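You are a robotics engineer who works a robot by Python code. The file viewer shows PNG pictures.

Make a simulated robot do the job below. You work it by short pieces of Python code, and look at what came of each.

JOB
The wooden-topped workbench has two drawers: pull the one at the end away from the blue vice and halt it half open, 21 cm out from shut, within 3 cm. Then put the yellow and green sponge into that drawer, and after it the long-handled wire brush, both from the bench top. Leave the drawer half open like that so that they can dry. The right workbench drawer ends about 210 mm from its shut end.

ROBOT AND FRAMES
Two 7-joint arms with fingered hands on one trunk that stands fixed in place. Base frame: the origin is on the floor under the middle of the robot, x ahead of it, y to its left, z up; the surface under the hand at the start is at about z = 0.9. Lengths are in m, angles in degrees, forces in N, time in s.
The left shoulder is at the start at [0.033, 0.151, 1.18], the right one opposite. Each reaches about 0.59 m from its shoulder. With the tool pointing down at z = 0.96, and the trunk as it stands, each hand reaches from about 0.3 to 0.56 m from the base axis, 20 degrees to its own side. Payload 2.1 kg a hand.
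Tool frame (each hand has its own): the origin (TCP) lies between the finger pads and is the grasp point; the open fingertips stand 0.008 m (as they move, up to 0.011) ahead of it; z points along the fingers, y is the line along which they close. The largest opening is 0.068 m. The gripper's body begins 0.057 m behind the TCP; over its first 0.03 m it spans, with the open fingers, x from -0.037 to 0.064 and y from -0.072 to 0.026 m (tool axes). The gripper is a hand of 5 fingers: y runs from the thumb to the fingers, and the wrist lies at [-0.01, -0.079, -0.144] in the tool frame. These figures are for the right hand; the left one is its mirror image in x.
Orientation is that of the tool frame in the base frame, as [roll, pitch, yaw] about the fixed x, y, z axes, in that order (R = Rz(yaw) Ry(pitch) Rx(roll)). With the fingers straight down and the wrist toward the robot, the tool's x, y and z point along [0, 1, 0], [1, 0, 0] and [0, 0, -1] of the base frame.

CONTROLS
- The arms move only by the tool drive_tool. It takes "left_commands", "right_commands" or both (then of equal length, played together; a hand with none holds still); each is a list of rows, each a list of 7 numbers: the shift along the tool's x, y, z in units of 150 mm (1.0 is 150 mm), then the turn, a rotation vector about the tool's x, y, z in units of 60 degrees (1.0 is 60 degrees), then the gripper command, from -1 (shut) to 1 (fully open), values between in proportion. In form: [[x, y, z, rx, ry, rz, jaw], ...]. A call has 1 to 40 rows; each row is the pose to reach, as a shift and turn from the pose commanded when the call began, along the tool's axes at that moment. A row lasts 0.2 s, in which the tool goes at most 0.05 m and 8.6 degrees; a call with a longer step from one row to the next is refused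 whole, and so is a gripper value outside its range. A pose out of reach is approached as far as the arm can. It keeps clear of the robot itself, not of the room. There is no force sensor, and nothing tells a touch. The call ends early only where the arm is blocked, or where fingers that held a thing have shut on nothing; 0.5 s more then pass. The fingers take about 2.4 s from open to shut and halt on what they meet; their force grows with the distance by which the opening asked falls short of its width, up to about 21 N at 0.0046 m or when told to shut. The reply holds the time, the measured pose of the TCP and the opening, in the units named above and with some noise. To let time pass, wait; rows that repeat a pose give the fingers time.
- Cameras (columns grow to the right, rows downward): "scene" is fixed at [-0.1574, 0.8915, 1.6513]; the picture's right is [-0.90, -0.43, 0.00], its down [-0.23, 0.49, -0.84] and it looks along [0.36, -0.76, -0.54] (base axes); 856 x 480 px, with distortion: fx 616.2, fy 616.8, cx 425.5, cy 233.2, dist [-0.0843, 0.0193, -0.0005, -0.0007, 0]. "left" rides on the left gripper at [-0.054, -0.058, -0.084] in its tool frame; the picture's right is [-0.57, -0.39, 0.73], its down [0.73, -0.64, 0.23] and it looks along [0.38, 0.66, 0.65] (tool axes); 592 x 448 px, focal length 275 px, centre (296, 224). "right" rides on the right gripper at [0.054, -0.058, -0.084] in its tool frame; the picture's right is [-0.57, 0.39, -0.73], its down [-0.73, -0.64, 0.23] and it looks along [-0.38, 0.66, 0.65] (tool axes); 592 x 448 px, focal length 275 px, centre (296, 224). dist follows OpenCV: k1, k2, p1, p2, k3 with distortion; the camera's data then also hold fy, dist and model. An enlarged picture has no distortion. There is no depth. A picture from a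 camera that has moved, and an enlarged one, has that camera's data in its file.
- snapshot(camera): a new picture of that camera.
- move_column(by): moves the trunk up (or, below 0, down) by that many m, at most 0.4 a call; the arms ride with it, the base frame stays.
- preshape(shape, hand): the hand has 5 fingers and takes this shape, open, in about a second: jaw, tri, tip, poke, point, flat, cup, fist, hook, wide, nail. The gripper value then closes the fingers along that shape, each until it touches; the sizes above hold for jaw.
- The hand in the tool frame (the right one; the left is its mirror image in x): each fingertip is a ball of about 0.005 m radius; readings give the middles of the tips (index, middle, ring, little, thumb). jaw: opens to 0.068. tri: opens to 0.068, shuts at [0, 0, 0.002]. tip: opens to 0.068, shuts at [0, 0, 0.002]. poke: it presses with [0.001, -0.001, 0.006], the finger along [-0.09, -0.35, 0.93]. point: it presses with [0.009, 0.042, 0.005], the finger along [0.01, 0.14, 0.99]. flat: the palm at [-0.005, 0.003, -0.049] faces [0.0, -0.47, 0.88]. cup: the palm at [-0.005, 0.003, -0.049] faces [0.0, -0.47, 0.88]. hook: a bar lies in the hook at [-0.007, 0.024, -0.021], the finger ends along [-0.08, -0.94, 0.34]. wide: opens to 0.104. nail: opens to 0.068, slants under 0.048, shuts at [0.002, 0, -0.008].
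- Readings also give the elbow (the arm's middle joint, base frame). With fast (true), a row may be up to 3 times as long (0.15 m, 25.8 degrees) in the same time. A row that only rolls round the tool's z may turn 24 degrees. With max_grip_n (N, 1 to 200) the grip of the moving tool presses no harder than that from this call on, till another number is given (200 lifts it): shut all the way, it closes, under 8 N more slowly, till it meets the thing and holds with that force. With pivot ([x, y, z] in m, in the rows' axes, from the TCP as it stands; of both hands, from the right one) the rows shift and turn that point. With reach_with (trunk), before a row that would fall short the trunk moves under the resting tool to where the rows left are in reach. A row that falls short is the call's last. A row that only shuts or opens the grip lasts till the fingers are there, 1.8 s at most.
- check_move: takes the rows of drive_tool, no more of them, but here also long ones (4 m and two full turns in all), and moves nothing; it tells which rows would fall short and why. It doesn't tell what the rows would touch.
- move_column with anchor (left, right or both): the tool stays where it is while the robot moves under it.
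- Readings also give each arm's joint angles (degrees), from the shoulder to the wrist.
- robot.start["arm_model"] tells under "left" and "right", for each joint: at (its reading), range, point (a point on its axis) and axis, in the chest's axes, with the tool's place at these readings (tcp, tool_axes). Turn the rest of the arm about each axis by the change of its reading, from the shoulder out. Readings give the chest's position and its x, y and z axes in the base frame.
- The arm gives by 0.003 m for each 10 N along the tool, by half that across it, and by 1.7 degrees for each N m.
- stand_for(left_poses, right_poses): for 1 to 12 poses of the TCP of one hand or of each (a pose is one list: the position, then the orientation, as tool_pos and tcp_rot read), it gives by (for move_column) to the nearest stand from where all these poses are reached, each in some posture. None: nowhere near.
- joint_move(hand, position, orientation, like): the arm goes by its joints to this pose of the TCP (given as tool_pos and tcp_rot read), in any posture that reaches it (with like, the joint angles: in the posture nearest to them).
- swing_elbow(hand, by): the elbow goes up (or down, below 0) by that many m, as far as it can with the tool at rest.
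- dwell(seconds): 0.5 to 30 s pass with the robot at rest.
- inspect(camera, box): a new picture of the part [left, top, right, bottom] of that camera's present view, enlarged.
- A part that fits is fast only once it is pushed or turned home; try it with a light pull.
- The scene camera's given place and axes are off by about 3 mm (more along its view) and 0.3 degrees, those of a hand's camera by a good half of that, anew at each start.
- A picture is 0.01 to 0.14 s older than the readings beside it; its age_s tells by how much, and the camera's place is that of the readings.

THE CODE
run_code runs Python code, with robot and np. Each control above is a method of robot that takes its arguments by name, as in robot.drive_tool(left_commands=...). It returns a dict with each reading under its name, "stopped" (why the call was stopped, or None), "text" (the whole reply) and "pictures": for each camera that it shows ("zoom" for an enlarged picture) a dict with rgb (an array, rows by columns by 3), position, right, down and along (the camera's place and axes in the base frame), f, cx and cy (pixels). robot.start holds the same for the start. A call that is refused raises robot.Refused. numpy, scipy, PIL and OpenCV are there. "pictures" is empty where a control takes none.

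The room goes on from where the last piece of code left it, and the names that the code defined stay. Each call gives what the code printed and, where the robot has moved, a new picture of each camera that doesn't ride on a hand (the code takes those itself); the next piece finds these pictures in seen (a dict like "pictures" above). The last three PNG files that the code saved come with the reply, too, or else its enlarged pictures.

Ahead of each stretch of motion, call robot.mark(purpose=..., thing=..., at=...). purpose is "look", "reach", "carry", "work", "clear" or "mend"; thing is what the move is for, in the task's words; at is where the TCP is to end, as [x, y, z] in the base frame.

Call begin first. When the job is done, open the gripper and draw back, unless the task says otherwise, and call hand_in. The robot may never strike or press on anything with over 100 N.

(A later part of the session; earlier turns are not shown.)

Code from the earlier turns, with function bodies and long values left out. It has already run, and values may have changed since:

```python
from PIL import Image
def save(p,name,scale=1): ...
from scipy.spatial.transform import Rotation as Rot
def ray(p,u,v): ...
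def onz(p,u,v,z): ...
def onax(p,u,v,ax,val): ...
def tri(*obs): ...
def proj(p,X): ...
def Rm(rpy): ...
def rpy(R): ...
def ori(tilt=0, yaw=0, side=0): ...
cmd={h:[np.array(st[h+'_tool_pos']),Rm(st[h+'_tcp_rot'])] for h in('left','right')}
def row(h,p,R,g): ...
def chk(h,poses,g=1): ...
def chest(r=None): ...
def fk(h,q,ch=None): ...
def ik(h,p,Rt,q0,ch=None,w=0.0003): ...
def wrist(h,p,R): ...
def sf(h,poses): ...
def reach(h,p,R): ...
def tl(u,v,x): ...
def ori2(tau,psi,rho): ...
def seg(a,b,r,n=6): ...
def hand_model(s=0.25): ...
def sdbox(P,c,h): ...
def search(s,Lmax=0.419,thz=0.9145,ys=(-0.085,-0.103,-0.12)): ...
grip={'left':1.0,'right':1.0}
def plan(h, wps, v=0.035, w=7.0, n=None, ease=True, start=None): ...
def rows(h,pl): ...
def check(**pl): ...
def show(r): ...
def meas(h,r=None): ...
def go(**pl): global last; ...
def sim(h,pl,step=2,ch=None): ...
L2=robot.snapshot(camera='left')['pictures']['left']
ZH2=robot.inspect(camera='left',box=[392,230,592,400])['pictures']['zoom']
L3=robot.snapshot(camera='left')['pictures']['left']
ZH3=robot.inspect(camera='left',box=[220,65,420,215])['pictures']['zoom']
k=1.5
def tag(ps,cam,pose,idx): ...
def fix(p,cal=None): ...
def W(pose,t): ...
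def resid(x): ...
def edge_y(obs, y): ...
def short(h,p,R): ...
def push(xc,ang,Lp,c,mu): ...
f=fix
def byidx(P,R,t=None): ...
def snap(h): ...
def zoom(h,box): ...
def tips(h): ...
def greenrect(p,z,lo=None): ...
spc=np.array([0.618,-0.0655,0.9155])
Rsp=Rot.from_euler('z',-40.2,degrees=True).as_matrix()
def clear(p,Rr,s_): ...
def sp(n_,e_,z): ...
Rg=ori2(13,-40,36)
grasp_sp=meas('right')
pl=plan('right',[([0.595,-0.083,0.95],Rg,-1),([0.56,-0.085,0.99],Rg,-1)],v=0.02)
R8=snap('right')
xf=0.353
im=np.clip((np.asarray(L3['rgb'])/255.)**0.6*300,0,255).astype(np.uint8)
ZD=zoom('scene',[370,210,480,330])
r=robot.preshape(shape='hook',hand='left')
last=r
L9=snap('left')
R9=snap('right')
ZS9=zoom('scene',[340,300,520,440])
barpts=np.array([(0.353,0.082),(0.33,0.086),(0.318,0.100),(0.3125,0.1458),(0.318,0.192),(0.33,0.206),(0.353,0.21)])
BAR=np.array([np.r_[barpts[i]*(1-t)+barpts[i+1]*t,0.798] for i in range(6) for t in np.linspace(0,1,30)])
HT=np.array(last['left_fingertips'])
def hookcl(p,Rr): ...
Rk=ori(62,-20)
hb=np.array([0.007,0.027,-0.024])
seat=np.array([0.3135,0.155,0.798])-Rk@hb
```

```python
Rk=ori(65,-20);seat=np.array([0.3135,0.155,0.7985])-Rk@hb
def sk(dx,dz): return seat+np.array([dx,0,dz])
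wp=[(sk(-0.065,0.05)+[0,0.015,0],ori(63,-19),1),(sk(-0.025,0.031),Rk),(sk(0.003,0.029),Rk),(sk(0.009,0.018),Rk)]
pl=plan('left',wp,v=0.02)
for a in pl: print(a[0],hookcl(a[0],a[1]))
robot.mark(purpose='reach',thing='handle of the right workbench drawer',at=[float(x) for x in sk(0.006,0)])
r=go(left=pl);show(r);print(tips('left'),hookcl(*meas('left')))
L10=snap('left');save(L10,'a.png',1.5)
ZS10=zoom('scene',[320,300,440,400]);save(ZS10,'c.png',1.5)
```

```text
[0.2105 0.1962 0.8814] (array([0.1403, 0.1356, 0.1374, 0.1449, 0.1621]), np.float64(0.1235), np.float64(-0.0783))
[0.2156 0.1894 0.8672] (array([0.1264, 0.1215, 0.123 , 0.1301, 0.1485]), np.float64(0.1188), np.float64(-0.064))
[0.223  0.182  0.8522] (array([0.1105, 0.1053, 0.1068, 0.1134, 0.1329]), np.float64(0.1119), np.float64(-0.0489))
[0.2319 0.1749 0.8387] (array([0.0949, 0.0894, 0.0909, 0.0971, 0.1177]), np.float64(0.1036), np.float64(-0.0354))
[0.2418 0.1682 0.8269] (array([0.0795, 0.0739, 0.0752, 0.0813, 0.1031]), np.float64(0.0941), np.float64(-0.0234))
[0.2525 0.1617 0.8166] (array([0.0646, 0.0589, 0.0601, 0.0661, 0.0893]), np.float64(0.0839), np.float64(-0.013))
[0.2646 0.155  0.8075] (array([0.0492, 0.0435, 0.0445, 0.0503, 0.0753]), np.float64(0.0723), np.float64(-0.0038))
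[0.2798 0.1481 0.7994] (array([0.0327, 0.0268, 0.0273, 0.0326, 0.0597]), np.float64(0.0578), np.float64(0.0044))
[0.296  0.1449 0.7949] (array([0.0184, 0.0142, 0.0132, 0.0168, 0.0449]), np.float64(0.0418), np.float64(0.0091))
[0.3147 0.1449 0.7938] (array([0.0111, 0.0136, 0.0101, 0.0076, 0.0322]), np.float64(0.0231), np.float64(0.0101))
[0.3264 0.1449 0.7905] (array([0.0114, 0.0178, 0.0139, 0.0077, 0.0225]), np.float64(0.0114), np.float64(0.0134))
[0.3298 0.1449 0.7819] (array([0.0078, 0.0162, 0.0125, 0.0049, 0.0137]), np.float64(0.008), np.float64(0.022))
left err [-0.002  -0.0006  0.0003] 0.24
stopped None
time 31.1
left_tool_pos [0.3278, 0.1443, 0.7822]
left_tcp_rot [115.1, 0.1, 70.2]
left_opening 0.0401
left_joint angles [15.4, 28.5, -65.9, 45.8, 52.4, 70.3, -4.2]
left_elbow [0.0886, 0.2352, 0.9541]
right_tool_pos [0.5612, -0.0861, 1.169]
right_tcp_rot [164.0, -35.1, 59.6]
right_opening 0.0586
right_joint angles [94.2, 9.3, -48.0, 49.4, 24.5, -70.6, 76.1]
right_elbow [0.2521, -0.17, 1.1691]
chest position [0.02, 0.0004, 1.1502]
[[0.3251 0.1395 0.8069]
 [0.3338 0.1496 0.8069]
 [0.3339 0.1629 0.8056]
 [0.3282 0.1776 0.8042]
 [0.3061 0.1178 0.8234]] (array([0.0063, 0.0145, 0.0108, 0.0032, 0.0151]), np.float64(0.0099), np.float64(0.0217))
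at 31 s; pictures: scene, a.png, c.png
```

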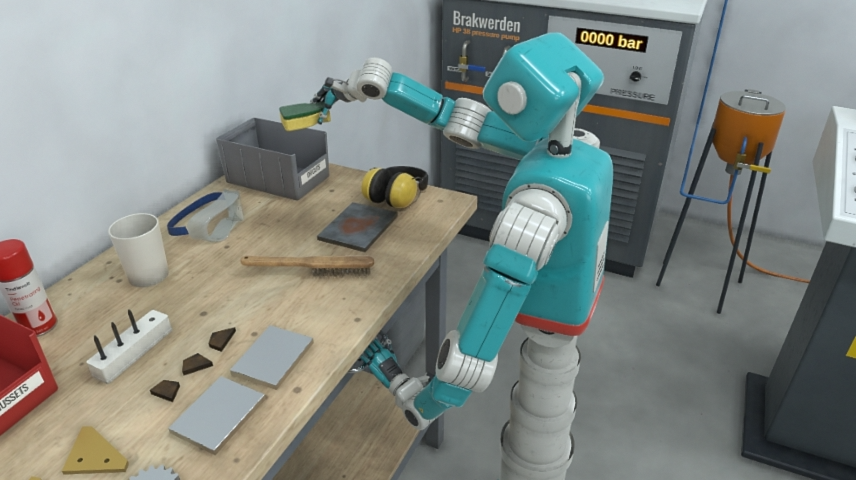

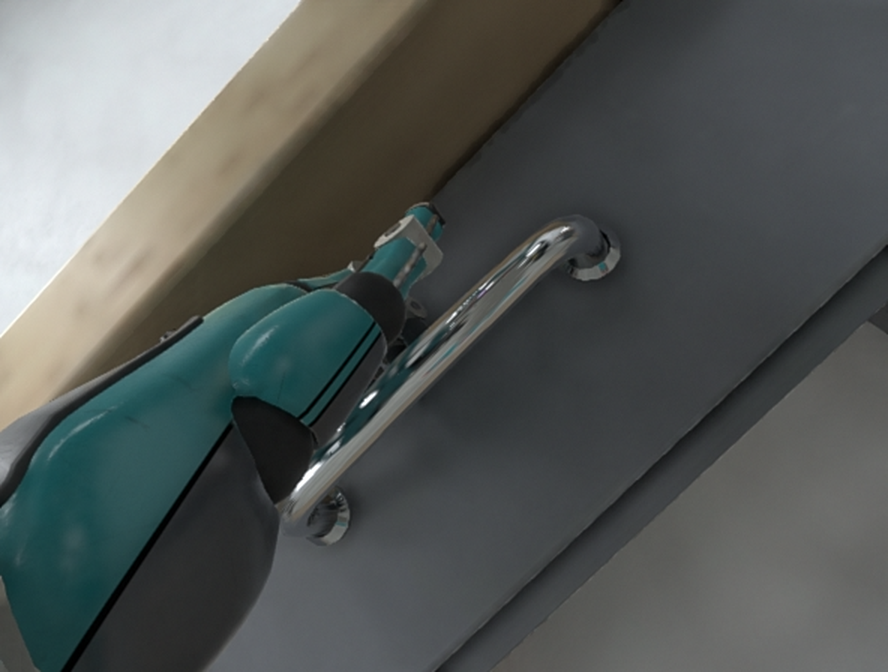

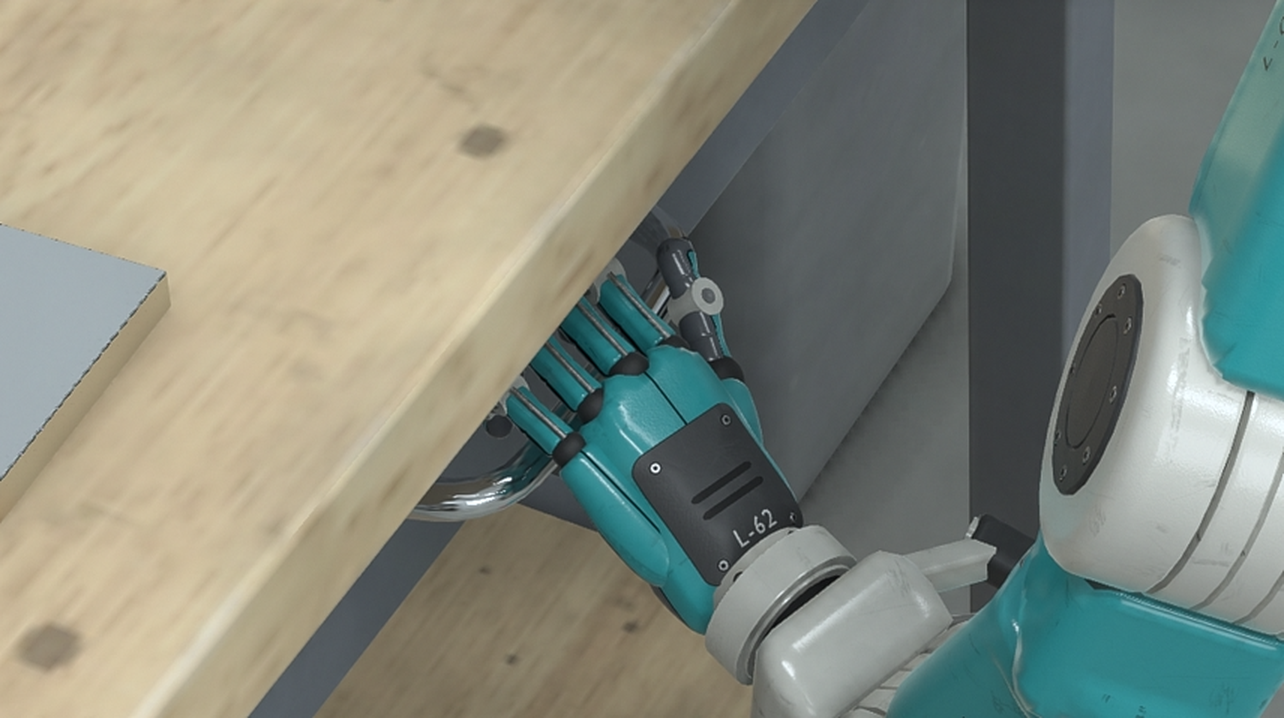

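```python
print('foot',onz(L10,593/k,252/k,0.799),onax(L10,593/k,252/k,0,0.353))
wp=[(sk(0.011,0.008),Rk,1),(sk(0.008,-0.0005),Rk),(sk(0.0,-0.002),Rk),(sk(-0.04,-0.002),Rk)]
pl=plan('left',wp,v=0.007)
robot.mark(purpose='work',thing='right workbench drawer: pull it half open',at=[float(x) for x in sk(-0.21,-0.002)])
r=go(left=pl);show(r);print(r['left_fingertips'],tips('left'))
L11=snap('left');save(L11,'a.png',1.5)
ZS11=zoom('scene',[320,300,440,400]);save(ZS11,'c.png',1.5)
```

```text
foot [0.3633 0.077  0.799 ] [0.353  0.0804 0.7967]
left err [0.0027 0.0007 0.003 ] 1.1
stopped None
time 33.9
left_tool_pos [0.2835, 0.1456, 0.7649]
left_tcp_rot [115.6, -0.9, 70.2]
left_opening 0.0396
left_joint angles [9.2, 27.8, -66.7, 43.6, 51.5, 77.0, -6.0]
left_elbow [0.0655, 0.2322, 0.9464]
right_tool_pos [0.5605, -0.0866, 1.1679]
right_tcp_rot [164.3, -35.1, 59.3]
right_opening 0.0421
right_joint angles [94.2, 9.4, -47.9, 49.3, 24.5, -70.6, 76.0]
right_elbow [0.2521, -0.17, 1.1691]
chest position [0.0199, -0.0004, 1.1517]
[[-0.0052, 0.0217, -0.011], [0.007, 0.024, -0.007], [0.0195, 0.021, -0.0104], [0.0312, 0.0142, -0.0205], [-0.0323, 0.0324, -0.0278]] [[0.2811 0.1405 0.7891]
 [0.2896 0.1504 0.7897]
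 [0.2897 0.1637 0.7886]
 [0.2823 0.1788 0.7871]
 [0.2619 0.1184 0.8056]]
at 34 s; pictures: scene, a.png, c.png
```

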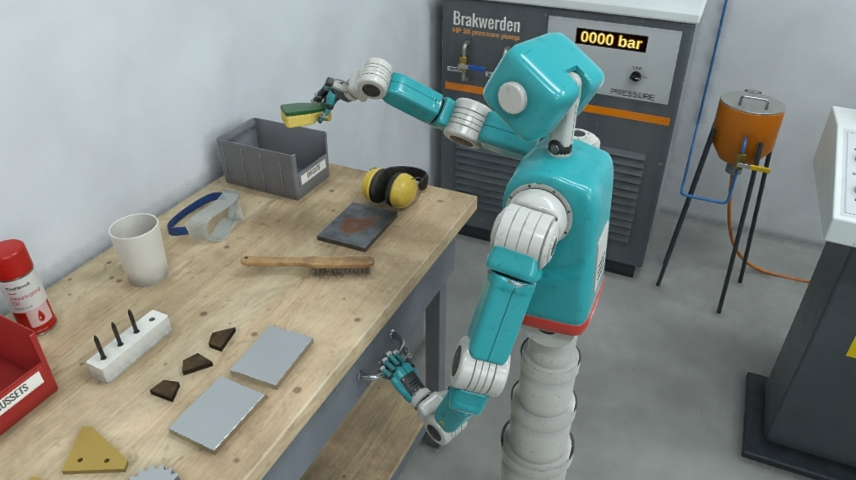

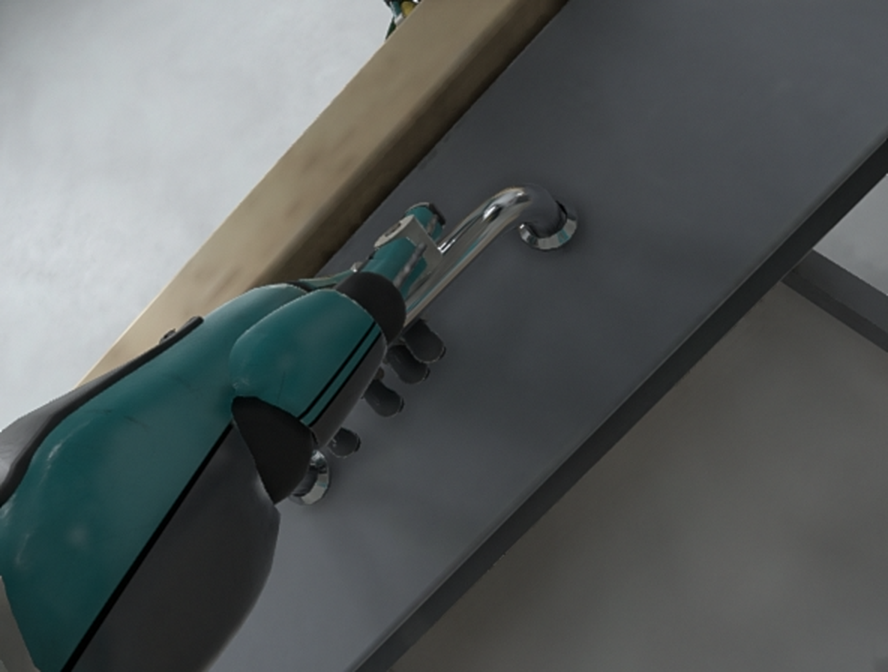

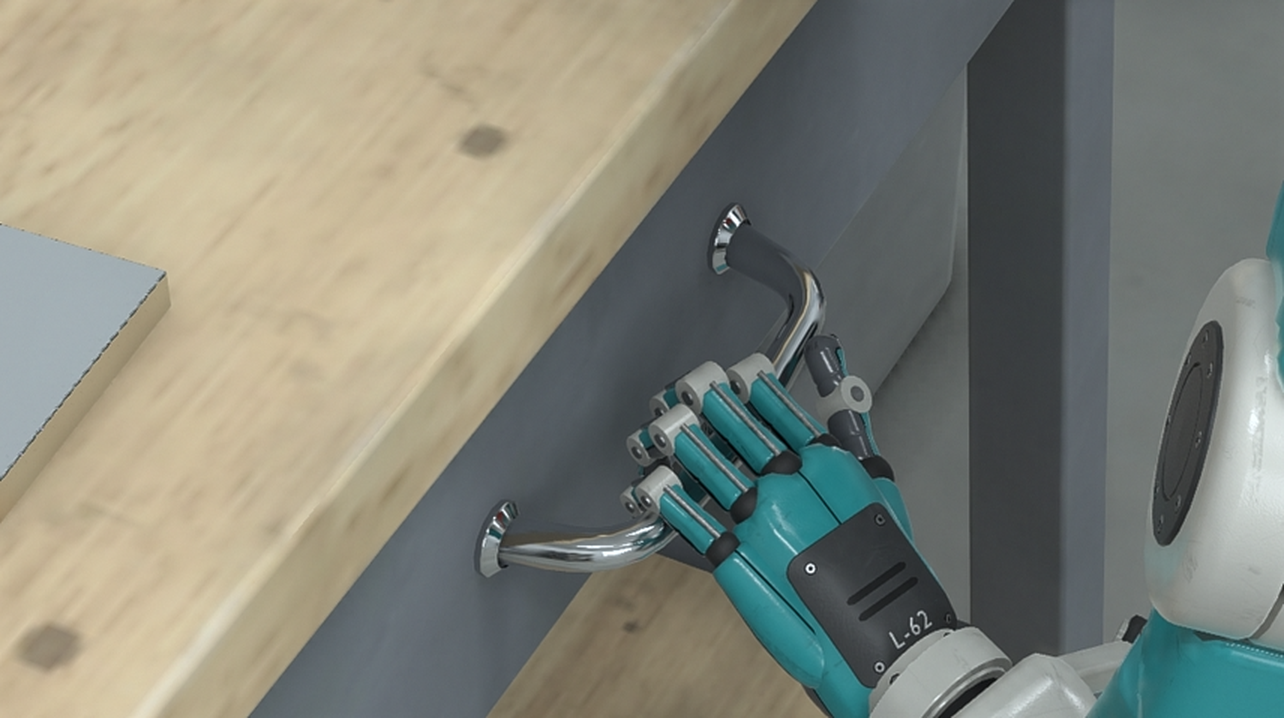

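```python
print(tri((ZS11,729/k,240/k),(L11,548/k,225/k)),onz(ZS11,729/k,240/k,0.7985),onz(ZS11,496/k,538/k,0.7985))
print(last['right_fingertips'])
R11=snap('right');save(R11,'a.png',1.5);ZS11b=zoom('scene',[265,55,395,145]);save(ZS11b,'b.png',1.5)
pl=plan('left',[(sk(-0.21,-0.002),Rk,1)],v=0.012)
print(check(left=pl))
```

```text
(array([0.3109, 0.0825, 0.7977]), [0.0005, 0.0005]) [0.3104 0.0826 0.7985] [0.3118 0.2101 0.7985]
[[0.0047, 0.0258, 0.0025], [-0.0077, 0.0219, 0.0033], [-0.0183, 0.0215, 0.0011], [-0.0278, 0.0207, -0.0084], [0.0003, -0.0251, 0.0028]]
every row is in reach
left fingertips at the last pose, as now bent (base frame): [[0.108, 0.14, 0.786], [0.117, 0.15, 0.787], [0.117, 0.162, 0.786], [0.11, 0.178, 0.784], [0.089, 0.117, 0.804]]
at 34 s; pictures: scene, a.png, b.png
```

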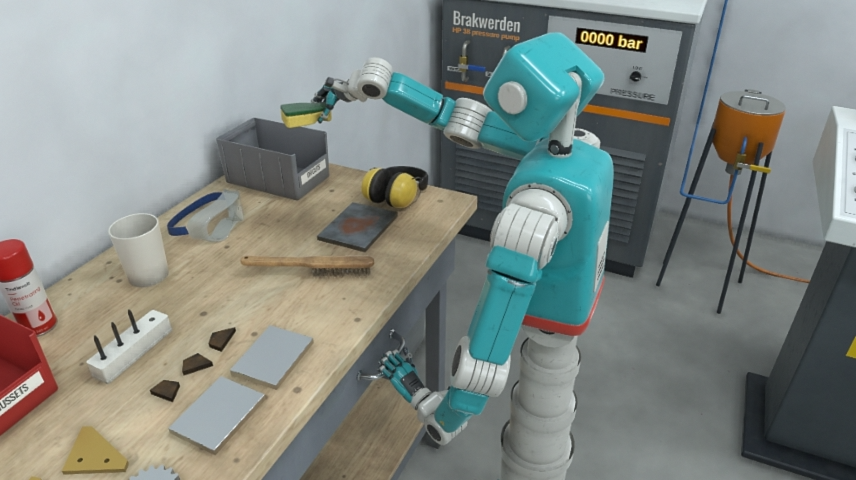

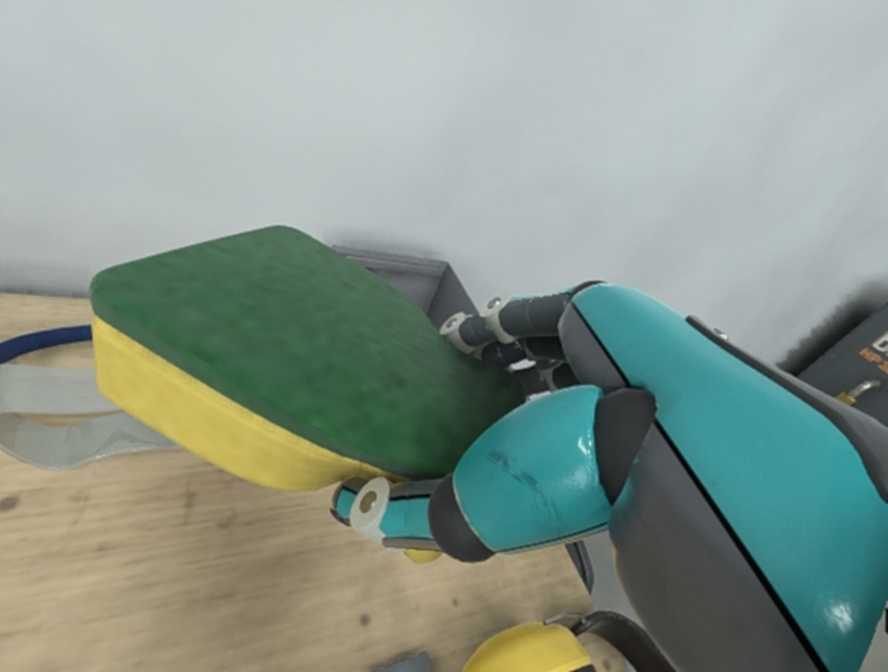

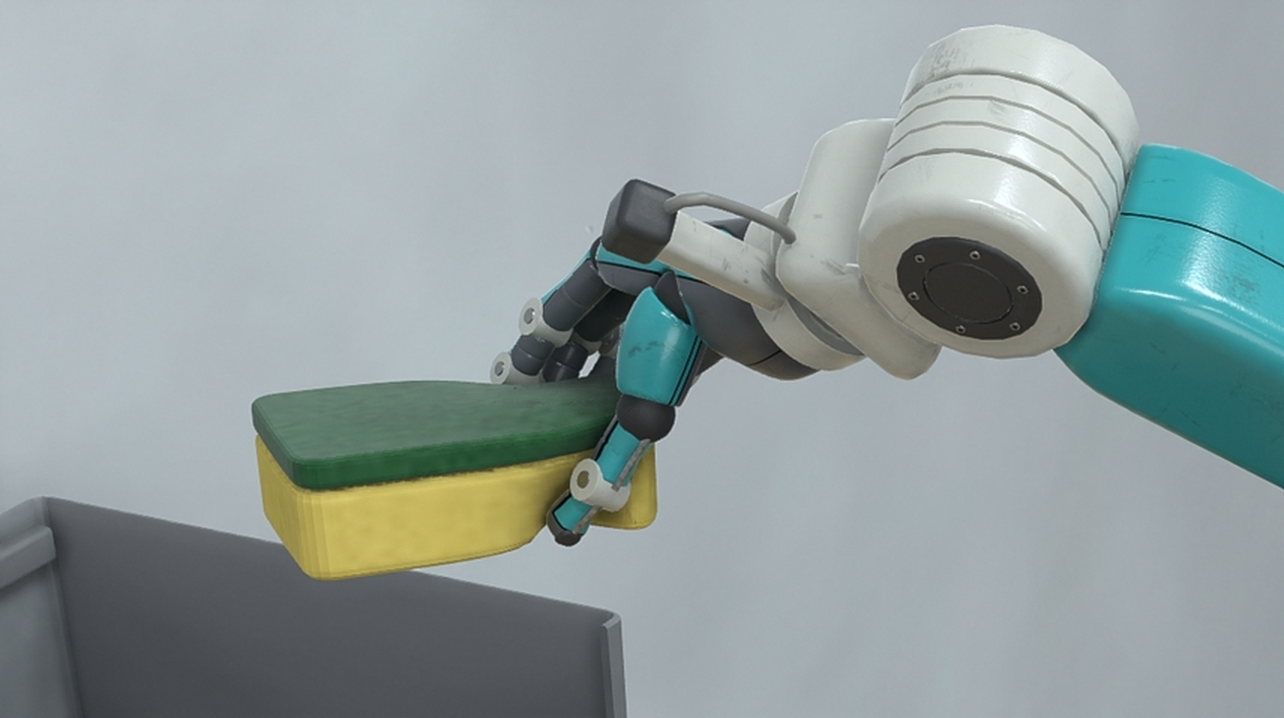

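```python
A_=tri((R11,285/k,227/k),(ZS11b,254/k,400/k));B_=tri((R11,94/k,275/k),(ZS11b,298/k,461/k));C_=tri((R11,99/k,386/k),(ZS11b,318/k,578/k));D_=tri((R11,425/k,560/k),(ZS11b,649/k,525/k))
print(A_,B_,C_,D_)
n_=A_[0]-B_[0];e_=C_[0]-D_[0];u_=B_[0]-C_[0]
Rs_=Rot.align_vectors([n_/np.linalg.norm(n_),e_/np.linalg.norm(e_),u_/np.linalg.norm(u_)],np.eye(3),weights=[1,1,0.3])[0].as_matrix()
print(rpy(Rs_))
c_=(C_[0]+D_[0])/2+Rs_@np.array([0.03,0,0.015]);pR,RR=meas('right');print(c_,pR)
sp_in_tool=(RR.T@(c_-pR),RR.T@Rs_);print(sp_in_tool)
for yaw in(0,15,30,45):
    Rt=Rot.from_euler('z',yaw,degrees=True).as_matrix()@sp_in_tool[1].T
    print(yaw,'wrist',wrist('right',-Rt@sp_in_tool[0],Rt),'tips z',[(Rt@(np.array(t)-sp_in_tool[0]))[2].round(4) for t in last['right_fingertips']],Rt[:,1])
```

```text
(array([ 0.6286, -0.0557,  1.1851]), [0.0001, 0.0001]) (array([ 0.5845, -0.0156,  1.1906]), [0.0003, 0.0003]) (array([ 0.5815, -0.0136,  1.1604]), [0.0002, 0.0002]) (array([ 0.528 , -0.0835,  1.1575]), [0.0001, 0.0001])
[  1.1053   5.5847 -39.7607]
[ 0.5786 -0.0688  1.171 ] [ 0.5605 -0.0866  1.1679]
(array([0.0219, 0.0031, 0.013 ]), array([[-0.1842,  0.8186,  0.544 ],
       [ 0.949 ,  0.004 ,  0.3152],
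       [ 0.2558,  0.5744, -0.7776]]))
0 wrist [-0.1122 -0.1166  0.0788] tips z [np.float64(0.0059), np.float64(-0.0027), np.float64(-0.0068), np.float64(-0.0049), np.float64(-0.0127)] [0.949  0.004  0.3152]
15 wrist [-0.0782 -0.1416  0.0788] tips z [np.float64(0.0059), np.float64(-0.0027), np.float64(-0.0068), np.float64(-0.0049), np.float64(-0.0127)] [0.9156 0.2495 0.3152]
30 wrist [-0.0389 -0.1571  0.0788] tips z [np.float64(0.0059), np.float64(-0.0027), np.float64(-0.0068), np.float64(-0.0049), np.float64(-0.0127)] [0.8199 0.478  0.3152]
45 wrist [ 0.0031 -0.1618  0.0788] tips z [np.float64(0.0059), np.float64(-0.0027), np.float64(-0.0068), np.float64(-0.0049), np.float64(-0.0127)] [0.6682 0.6739 0.3152]
at 34 s; pictures: none, as the robot has not moved
```

```python
plL=plan('left',[(sk(-0.209,-0.001),Rk,1)],v=0.012)
def spose(c,yaw,roll=0,pitch=0):
    Rt=Rm([roll,pitch,yaw])@sp_in_tool[1].T;return np.array(c)-Rt@sp_in_tool[0],Rt
grip['right']=-0.3
a=spose([0.42,-0.03,1.03],-5,0,3)
plR=plan('right',[(a[0],a[1],-0.3)],n=len(plL))
t=check(left=plL,right=plR);print(t)
if 'every row' in t:
    r=go(left=plL,right=plR);show(r);print(r['left_fingertips'],r['right_fingertips'])
    L12=snap('left');save(L12,'a.png',1.5);R12=snap('right');save(R12,'b.png',1.5)
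    S12=snap('scene');save(S12,'c.png',2)
```

```text
every row is in reach
left fingertips at the last pose, as now bent (base frame): [[0.109, 0.14, 0.787], [0.118, 0.15, 0.788], [0.118, 0.162, 0.787], [0.111, 0.178, 0.785], [0.09, 0.117, 0.805]]
right fingertips at the last pose, as now bent (base frame): [[0.441, -0.051, 1.034], [0.438, -0.06, 1.027], [0.438, -0.07, 1.023], [0.435, -0.083, 1.024], [0.392, -0.049, 1.019]]
left err [0.0011 0.0001 0.0028] 1.08
right err [-0.0014 -0.0013  0.0001] 0.31
stopped None
time 37.9
left_tool_pos [0.1129, 0.145, 0.7657]
left_tcp_rot [115.8, -0.7, 69.8]
left_opening 0.0401
left_joint angles [-16.1, 29.8, -66.4, 47.5, 45.9, 98.0, -15.2]
left_elbow [-0.0259, 0.2388, 0.9568]
right_tool_pos [0.414, -0.0563, 1.0274]
right_tcp_rot [161.7, -33.8, 95.6]
right_opening 0.0364
right_joint angles [50.9, 41.6, -45.2, 116.6, 34.6, -59.7, 72.0]
right_elbow [0.1748, -0.2829, 1.042]
chest position [0.0191, 0.0001, 1.1503]
[[-0.0047, 0.0216, -0.0109], [0.007, 0.024, -0.007], [0.0195, 0.021, -0.0104], [0.0312, 0.0142, -0.0205], [-0.0323, 0.0324, -0.0278]] [[0.0027, 0.0234, 0.0029], [-0.0084, 0.0173, 0.0031], [-0.0187, 0.0141, 0.0011], [-0.0285, 0.0132, -0.0079], [0.001, -0.0297, 0.0018]]
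at 38 s; pictures: scene, a.png, b.png, c.png
```

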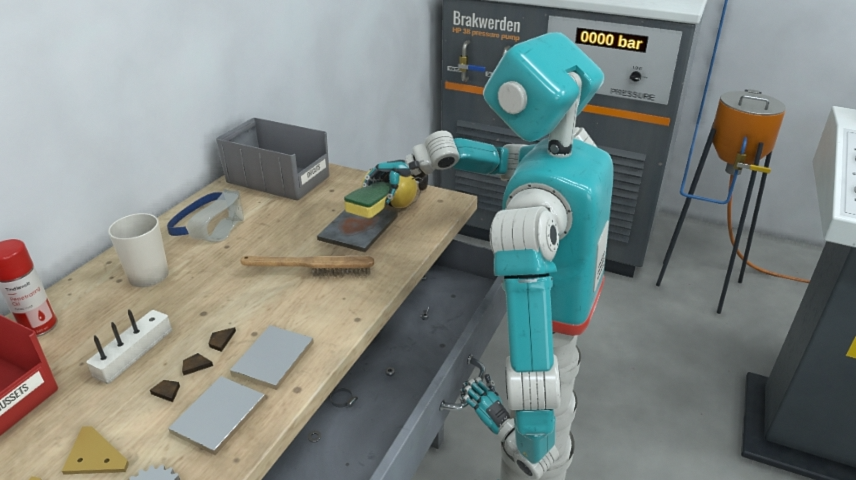

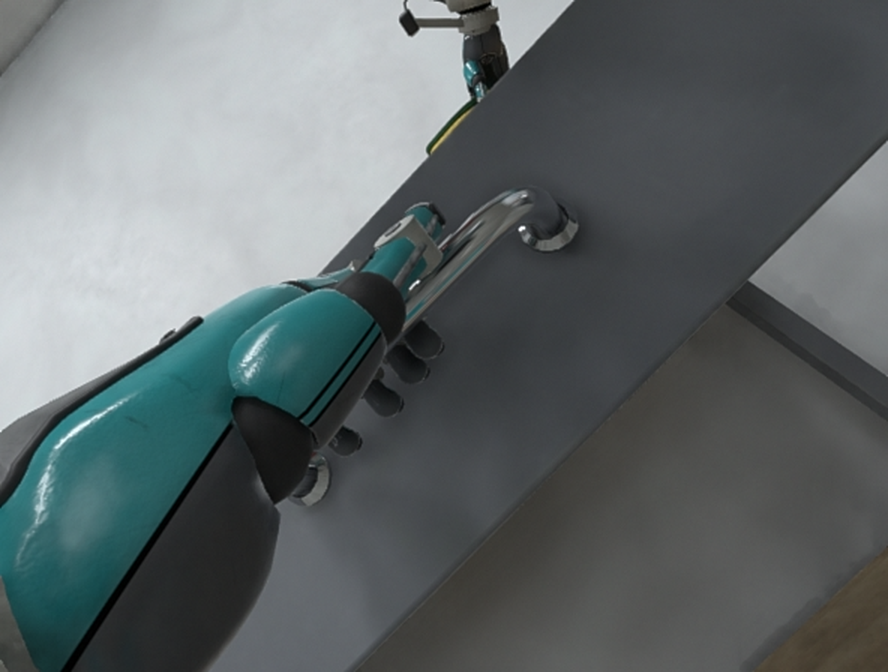

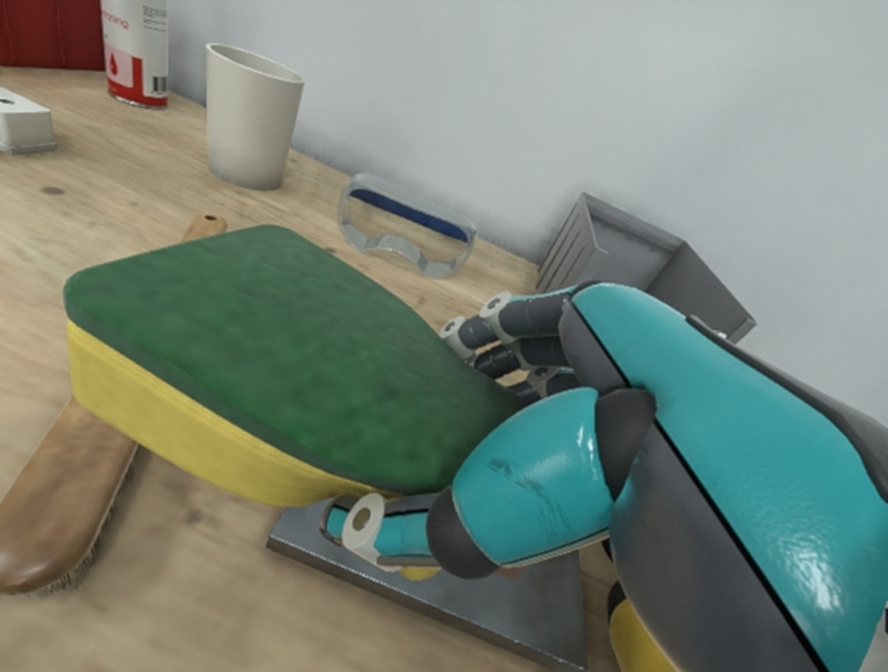

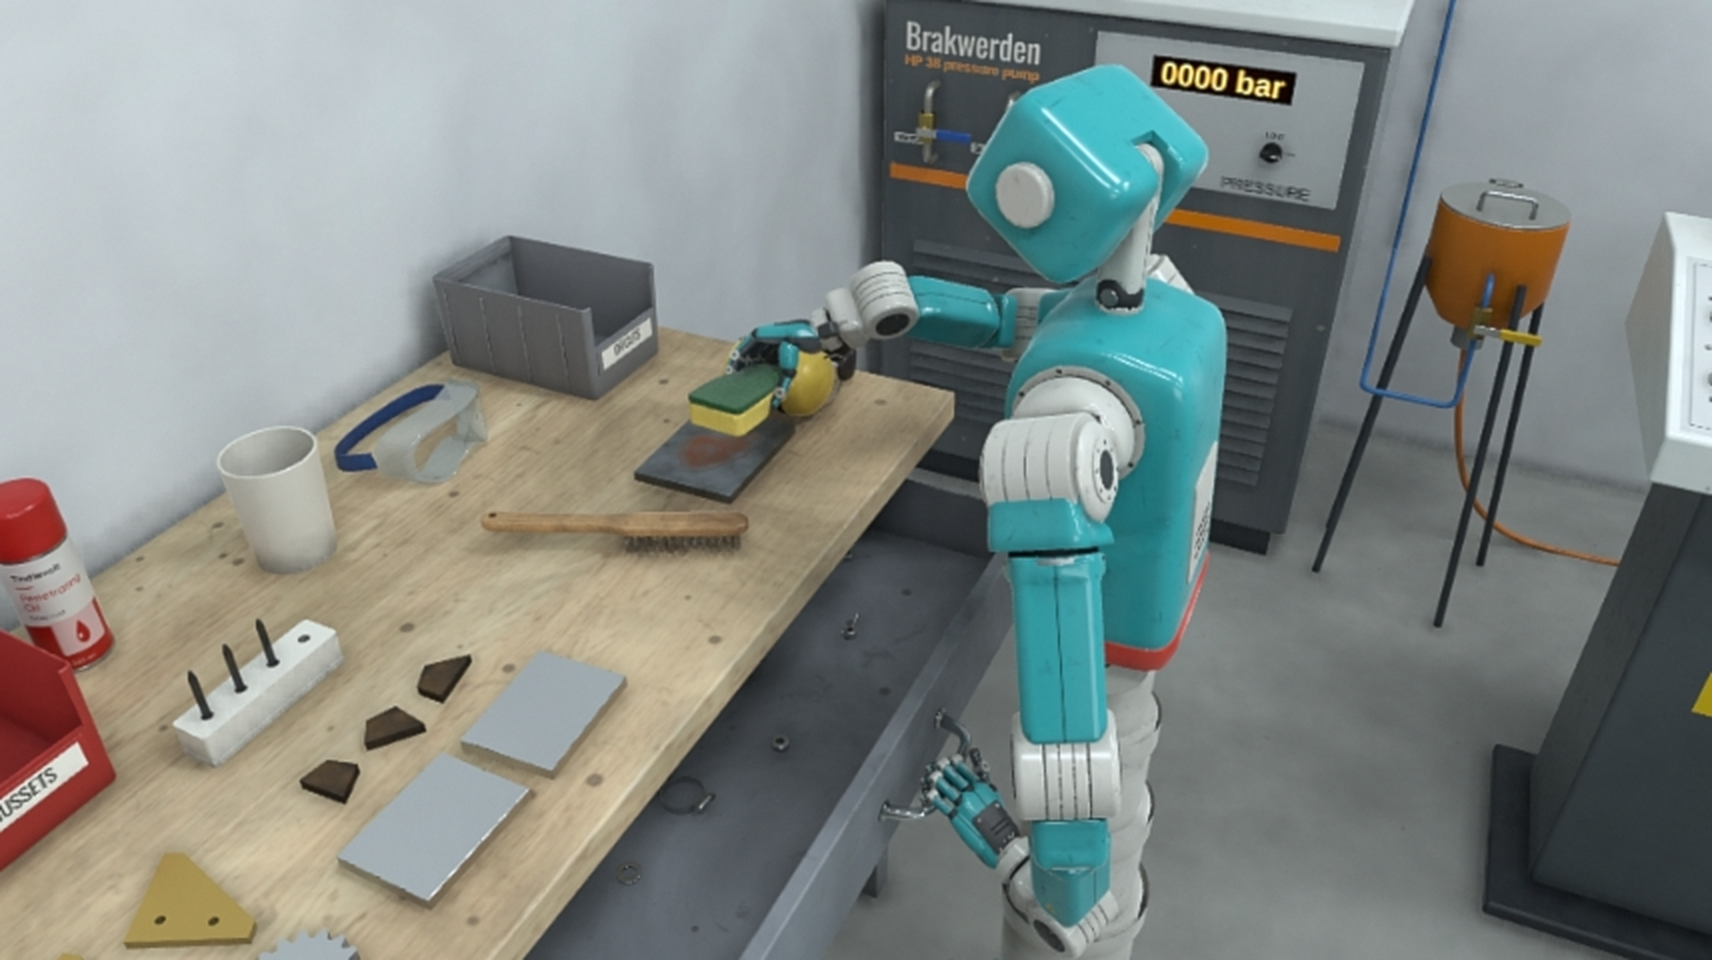

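```python
ZD1=zoom('scene',[380,220,540,340]);save(ZD1,'a.png',1.5)
ZD2=zoom('scene',[260,330,510,480]);save(ZD2,'b.png',1.5)
ZD3=zoom('scene',[325,140,445,230]);save(ZD3,'c.png',1.5)
```

```text
at 38 s; pictures: a.png, b.png, c.png
```

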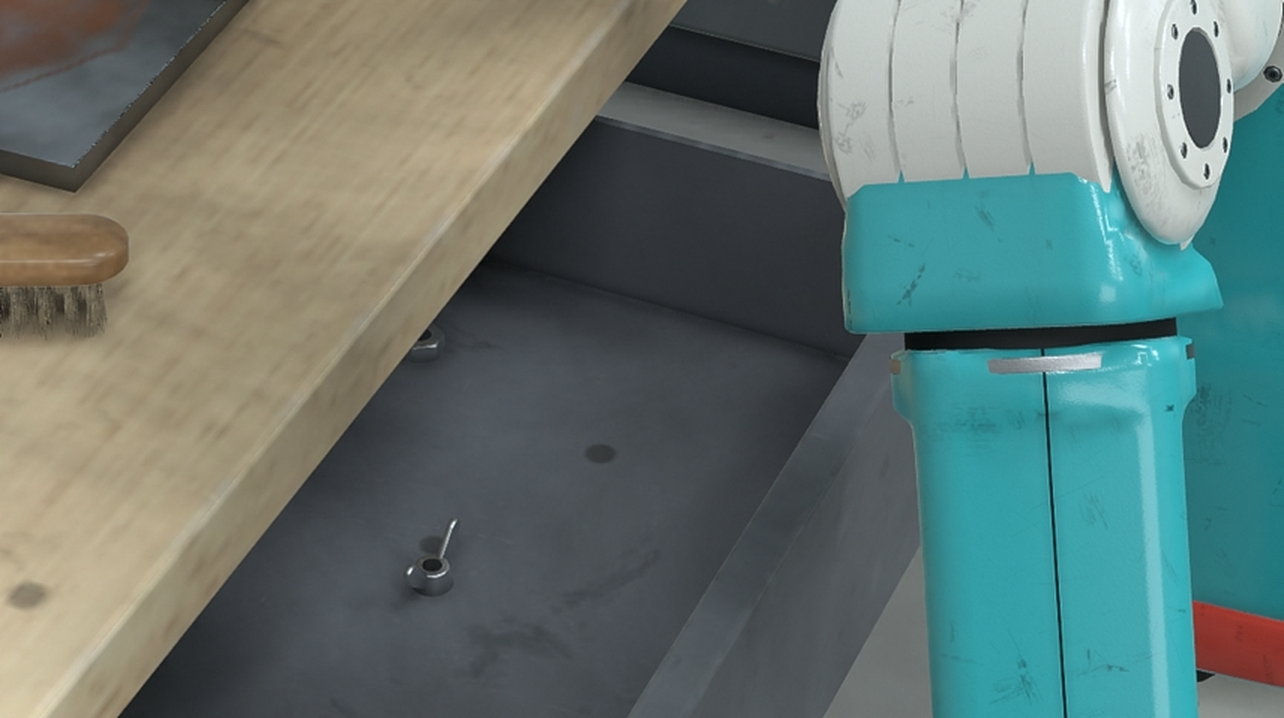

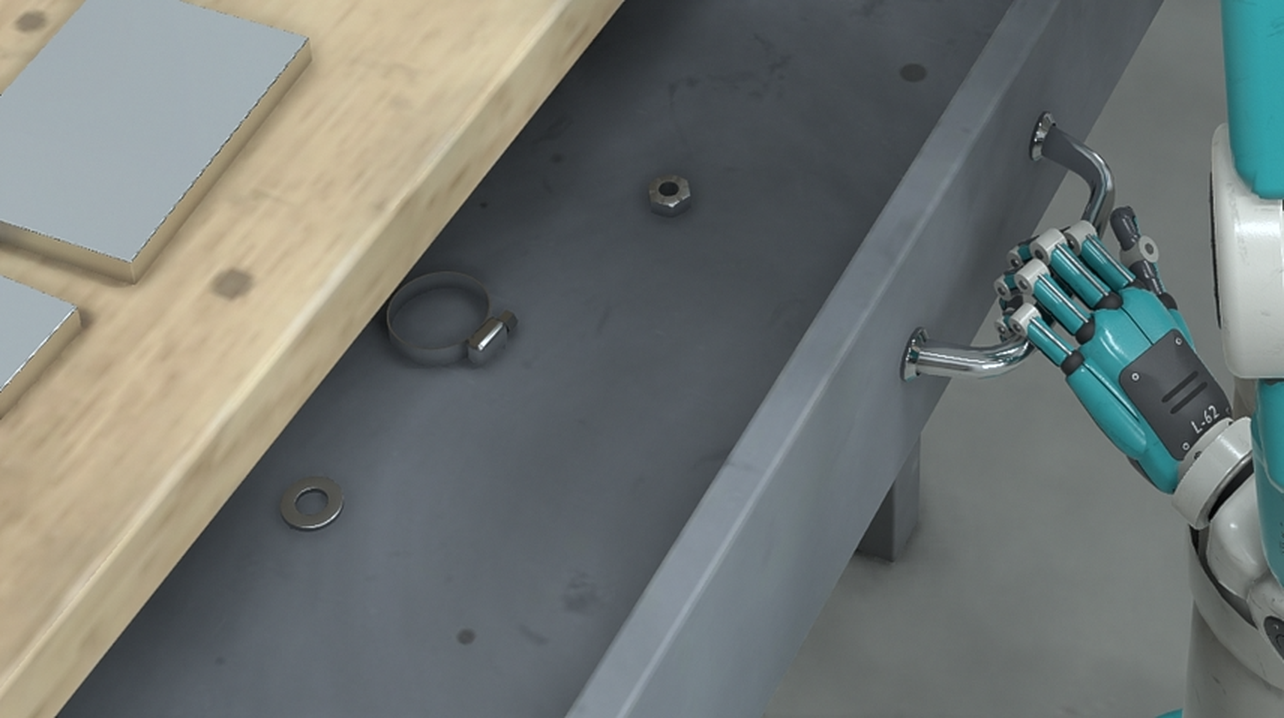

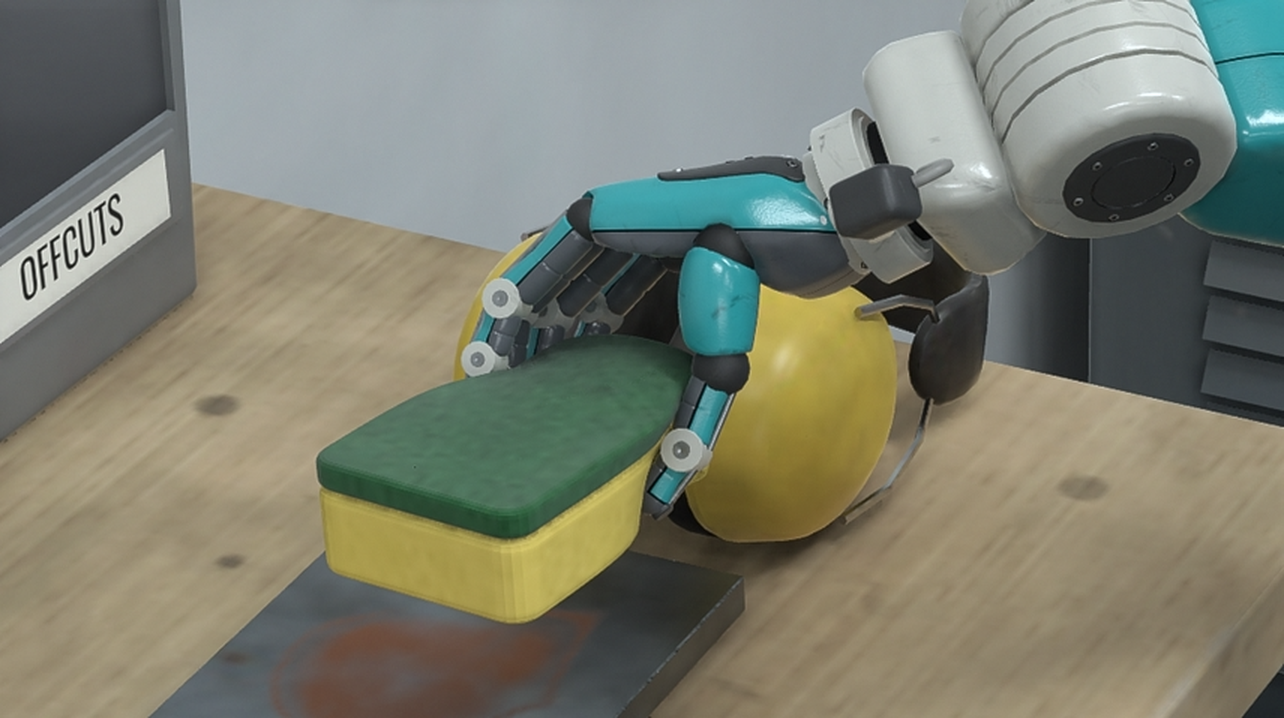

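```python
print('feet',tri((ZD2,1043/k,137/k),(L12,548/k,225/k)),onz(ZD2,1043/k,137/k,0.7985),onz(ZD2,913/k,354/k,0.7985))
print('front top outer',[onax(ZD2,u/k,v/k,0,0.14) for u,v in[(627,715),(1060,0)]],'inner',[onz(ZD2,u/k,v/k,0.856) for u,v in[(567,715),(1014,0)]])
print('front bottom',[onax(ZD2,u/k,v/k,0,0.14) for u,v in[(760,715),(1163,0)]])
for zf in(0.745,0.755):
  print(zf,'parts',[onz(ZD2,u/k,v/k,zf+0.004) for u,v in[(670,196),(438,318),(490,338),(311,503)]],[onz(ZD1,u/k,v/k,zf+0.004) for u,v in[(432,578),(425,343)]])
  print('right wall foot',[onz(ZD1,u/k,v/k,zf) for u,v in[(487,260),(845,358)]])
for y in(-0.23,-0.24,-0.25): print(onax(ZD1,700/k,147/k,1,y),onax(ZD1,700/k,318/k,1,y))
print('front right end',onax(ZD,726/k,328/k,0,0.353))
A_=tri((R12,275/k,226/k),(ZD3,319/k,457/k));B_=tri((R12,67/k,280/k),(ZD3,510/k,511/k));C_=tri((R12,74/k,396/k),(ZD3,513/k,622/k))
print(A_,B_,C_)
```

```text
feet (array([0.14  , 0.0818, 0.7977]), [0.0, 0.0]) [0.1397 0.0825 0.7985] [0.1414 0.21   0.7985]
front top outer [array([0.14  , 0.4309, 0.8647]), array([0.14  , 0.0698, 0.8634])] inner [array([0.1602, 0.4338, 0.856 ]), array([0.1597, 0.07  , 0.856 ])]
front bottom [array([0.14  , 0.344 , 0.7513]), array([ 0.14  , -0.0714,  0.748 ])]
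0.745 parts [array([0.2877, 0.1358, 0.749 ]), array([0.3413, 0.2358, 0.749 ]), array([0.3167, 0.2357, 0.749 ]), array([0.3363, 0.3344, 0.749 ])] [array([ 0.2967, -0.0442,  0.749 ]), array([ 0.3611, -0.1727,  0.749 ])]
right wall foot [array([ 0.3646, -0.2401,  0.745 ]), array([ 0.2059, -0.2405,  0.745 ])]
0.755 parts [array([0.2828, 0.1442, 0.759 ]), array([0.3358, 0.2431, 0.759 ]), array([0.3114, 0.243 , 0.759 ]), array([0.3308, 0.3406, 0.759 ])] [array([ 0.2917, -0.0338,  0.759 ]), array([ 0.3554, -0.1609,  0.759 ])]
right wall foot [array([ 0.3589, -0.2276,  0.755 ]), array([ 0.2019, -0.228 ,  0.755 ])]
[ 0.2681 -0.23    0.8363] [ 0.2649 -0.23    0.7534]
[ 0.2718 -0.24    0.8291] [ 0.2686 -0.24    0.7454]
[ 0.2756 -0.25    0.8219] [ 0.2723 -0.25    0.7374]
front right end [ 0.353  -0.2435  0.7424]
(array([0.4461, 0.0094, 1.0451]), [0.0005, 0.0005]) (array([0.3872, 0.0167, 1.0481]), [0.0006, 0.0006]) (array([0.3865, 0.018 , 1.0168]), [0.0017, 0.0017])
at 38 s; pictures: none, as the robot has not moved
```

```python
D_=tri((R12,422/k,577/k),(ZD3,700/k,478/k));print(D_)
n_=A_[0]-B_[0];u_=B_[0]-C_[0];e_=C_[0]-D_[0]
Rs_=Rot.align_vectors([n_/np.linalg.norm(n_),e_/np.linalg.norm(e_),u_/np.linalg.norm(u_)],np.eye(3),weights=[1,0.5,0.5])[0].as_matrix()
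c_=(A_[0]+B_[0])/2+Rs_@np.array([0,-0.0455,-0.015]);pR,RR=meas('right');print(rpy(Rs_),c_,pR)
sp_in_tool=(RR.T@(c_-pR),RR.T@Rs_);print(sp_in_tool)
OBS={'top':(np.array([0.6,0.4,0.881]),np.array([0.301,0.76,0.019])),'front':(np.array([0.15,0.146,0.799]),np.array([0.0105,0.39,0.059])),
'rwall':(np.array([0.3,-0.236,0.79]),np.array([0.15,0.004,0.046])),'lwall':(np.array([0.3,0.528,0.79]),np.array([0.15,0.004,0.046])),'floor':(np.array([0.3,0.146,0.745]),np.array([0.15,0.39,0.005])),
'muffs':(np.array([0.475,-0.24,0.94]),np.array([0.07,0.068,0.042])),'handle':(np.array([0.117,0.146,0.798]),np.array([0.024,0.07,0.006]))}
def spheres(h,p,Rr,q,s_=0.3):
    T,body=hand_model(s_);m=np.array([1 if h=='right' else -1,1,1])
    out={'hand':[(p+Rr@(b*m),r_) for b,r_ in body]}
    a,_,pts=fk(h,q);w=wrist(h,p,Rr);ax=Rr@np.array([0,0.6,0.8]);o=w-pts[5]
    out['wrist']=[(w,0.041),(w+ax*0.035,0.037)]
    out['fore']=seg(w,pts[4]+o,0.038,8)+[(pts[3],0.055)]+seg(pts[3],pts[1],0.045)
    return out
def boxpts(c,Rb,hh): return [(c+Rb@(np.array([a,b,d])*hh),0.0) for a in(-1,1) for b in np.linspace(-1,1,7) for d in(-1,1)]
def clearance(parts,lim=0.03):
    res=[]
    for n,sp_ in parts.items():
        P=np.array([a for a,_ in sp_]);Rd=np.array([b for _,b in sp_])
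        for o,(c,hh) in OBS.items():
            d=(sdbox(P,c,hh)-Rd).min()
            if d<lim: res.append('%s-%s %.0f'%(n,o,d*1000))
    return ', '.join(res)
def simc(h,pl,held=None,q=None,s_=0.3,step=1):
    q=np.array(last[h+'_joint angles'] if q is None else q)
    for i,a in enumerate(pl):
        q,e,er=ik(h,a[0],a[1],q);parts=spheres(h,np.array(a[0]),a[1],q,s_)
        if held: parts['held']=boxpts(a[0]+a[1]@held[0],a[1]@held[1],held[2])
        if i%step==0 or i==len(pl)-1: print(i,np.round(a[0],3),q.round(0),round(e,3),'elb',fk(h,q)[2][3].round(3),clearance(parts))
    return q
heldS=(sp_in_tool[0],sp_in_tool[1],np.array([0.03,0.0455,0.0155]))
for yaw,roll in[(42,0),(48,-10)]:
    wp=[spose([0.30,0.02,0.985],22,roll/2)+(-0.3,),spose([0.228,0.045,0.90],yaw,roll),spose([0.232,0.045,0.83],yaw,roll),spose([0.236,0.045,0.77-roll*0.0008],yaw,roll)]
    pl=plan('right',wp,v=0.025,w=6);print(yaw,roll,check(right=pl));simc('right',pl,heldS,s_=0,step=2)
```

```text
(array([ 0.3839, -0.0723,  1.0118]), [0.0005, 0.0005])
[ 2.637   2.3712 -5.2328] [ 0.4119 -0.0315  1.0295] [ 0.414  -0.0563  1.0274]
(array([ 0.0219, -0.0035,  0.0116]), array([[-0.1791,  0.8406,  0.5112],
       [ 0.9537,  0.0207,  0.3   ],
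       [ 0.2416,  0.5413, -0.8054]]))
42 0 every row is in reach
right fingertips at the last pose, as now bent (base frame): [[0.27, 0.051, 0.776], [0.273, 0.042, 0.768], [0.279, 0.033, 0.763], [0.286, 0.023, 0.766], [0.234, 0.015, 0.759]]
0 [ 0.407 -0.05   1.026] [ 51.  42. -46. 116.  36. -58.  70.] 0.0 elb [ 0.175 -0.283  1.043] 
2 [ 0.374 -0.033  1.017] [ 48.  44. -48. 122.  38. -55.  66.] 0.0 elb [ 0.165 -0.29   1.04 ] 
4 [ 0.337 -0.013  0.999] [ 45.  46. -51. 127.  40. -49.  61.] 0.0 elb [ 0.155 -0.296  1.035] 
6 [0.303 0.004 0.977] [ 42.  47. -56. 129.  42. -43.  54.] 0.0 elb [ 0.147 -0.298  1.029] 
8 [0.269 0.02  0.944] [ 41.  47. -64. 127.  47. -34.  42.] 0.0 elb [ 0.142 -0.297  1.023] held-top 30
10 [0.248 0.03  0.905] [ 40.  46. -73. 121.  51. -26.  31.] 0.0 elb [ 0.14  -0.291  1.016] hand-top 8, held-top 18
12 [0.25  0.03  0.861] [ 40.  43. -80. 110.  54. -16.  24.] 0.0 elb [ 0.142 -0.282  1.009] hand-top -6, held-top 17, held-front 17
14 [0.253 0.03  0.815] [ 47.  38. -97.  96.  59.  -0.  22.] 0.0 elb [ 0.161 -0.265  1.01 ] hand-top 4, wrist-top 21, fore-top 30, held-front 20
16 [0.255 0.03  0.778] [  51.   31. -109.   82.   56.   12.   29.] 0.0 elb [ 0.175 -0.242  1.006] hand-top 28, hand-front 17, hand-floor 10, wrist-top 20, fore-top 27, held-front 22, held-floor 13
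17 [0.256 0.03  0.769] [  51.   29. -111.   79.   56.   15.   31.] 0.0 elb [ 0.176 -0.235  1.004] hand-front 18, hand-floor 1, wrist-top 23, fore-top 27, held-front 23, held-floor 5
48 -10 every row is in reach
right fingertips at the last pose, as now bent (base frame): [[0.268, 0.055, 0.787], [0.273, 0.046, 0.781], [0.281, 0.037, 0.778], [0.288, 0.028, 0.783], [0.239, 0.014, 0.772]]
0 [ 0.407 -0.051  1.026] [ 51.  41. -46. 116.  36. -59.  70.] 0.0 elb [ 0.176 -0.282  1.043] 
2 [ 0.375 -0.033  1.018] [ 49.  43. -48. 123.  37. -58.  67.] 0.0 elb [ 0.168 -0.288  1.041] 
4 [ 0.338 -0.014  1.001] [ 47.  45. -52. 128.  38. -54.  62.] 0.0 elb [ 0.16  -0.292  1.037] 
6 [0.306 0.003 0.981] [ 45.  46. -57. 131.  40. -50.  54.] 0.0 elb [ 0.155 -0.294  1.032] 
8 [0.272 0.02  0.95 ] [ 45.  46. -65. 129.  45. -42.  40.] 0.0 elb [ 0.153 -0.292  1.028] 
10 [0.25  0.031 0.913] [ 45.  44. -74. 123.  49. -34.  27.] 0.0 elb [ 0.154 -0.285  1.022] hand-top 16, held-top 15
12 [0.25  0.032 0.871] [ 42.  42. -78. 114.  50. -26.  21.] 0.0 elb [ 0.149 -0.278  1.011] hand-top -4, held-top 14, held-front 17
14 [0.254 0.032 0.825] [ 42.  38. -86. 102.  54. -15.  13.] 0.0 elb [ 0.153 -0.266  1.003] hand-top -5, wrist-top 20, held-top 23, held-front 17
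16 [0.256 0.032 0.79 ] [ 48.  33. -99.  90.  60.  -3.  11.] 0.0 elb [ 0.168 -0.25   1.005] hand-top 17, hand-front 17, hand-floor 22, wrist-top 16, fore-top 24, held-front 19, held-floor 13
17 [0.257 0.032 0.781] [  50.   31. -103.   87.   61.    1.   12.] 0.0 elb [ 0.173 -0.244  1.006] hand-top 21, hand-front 16, hand-floor 14, wrist-top 16, fore-top 23, held-front 20, held-floor 5
at 38 s; pictures: scene
```

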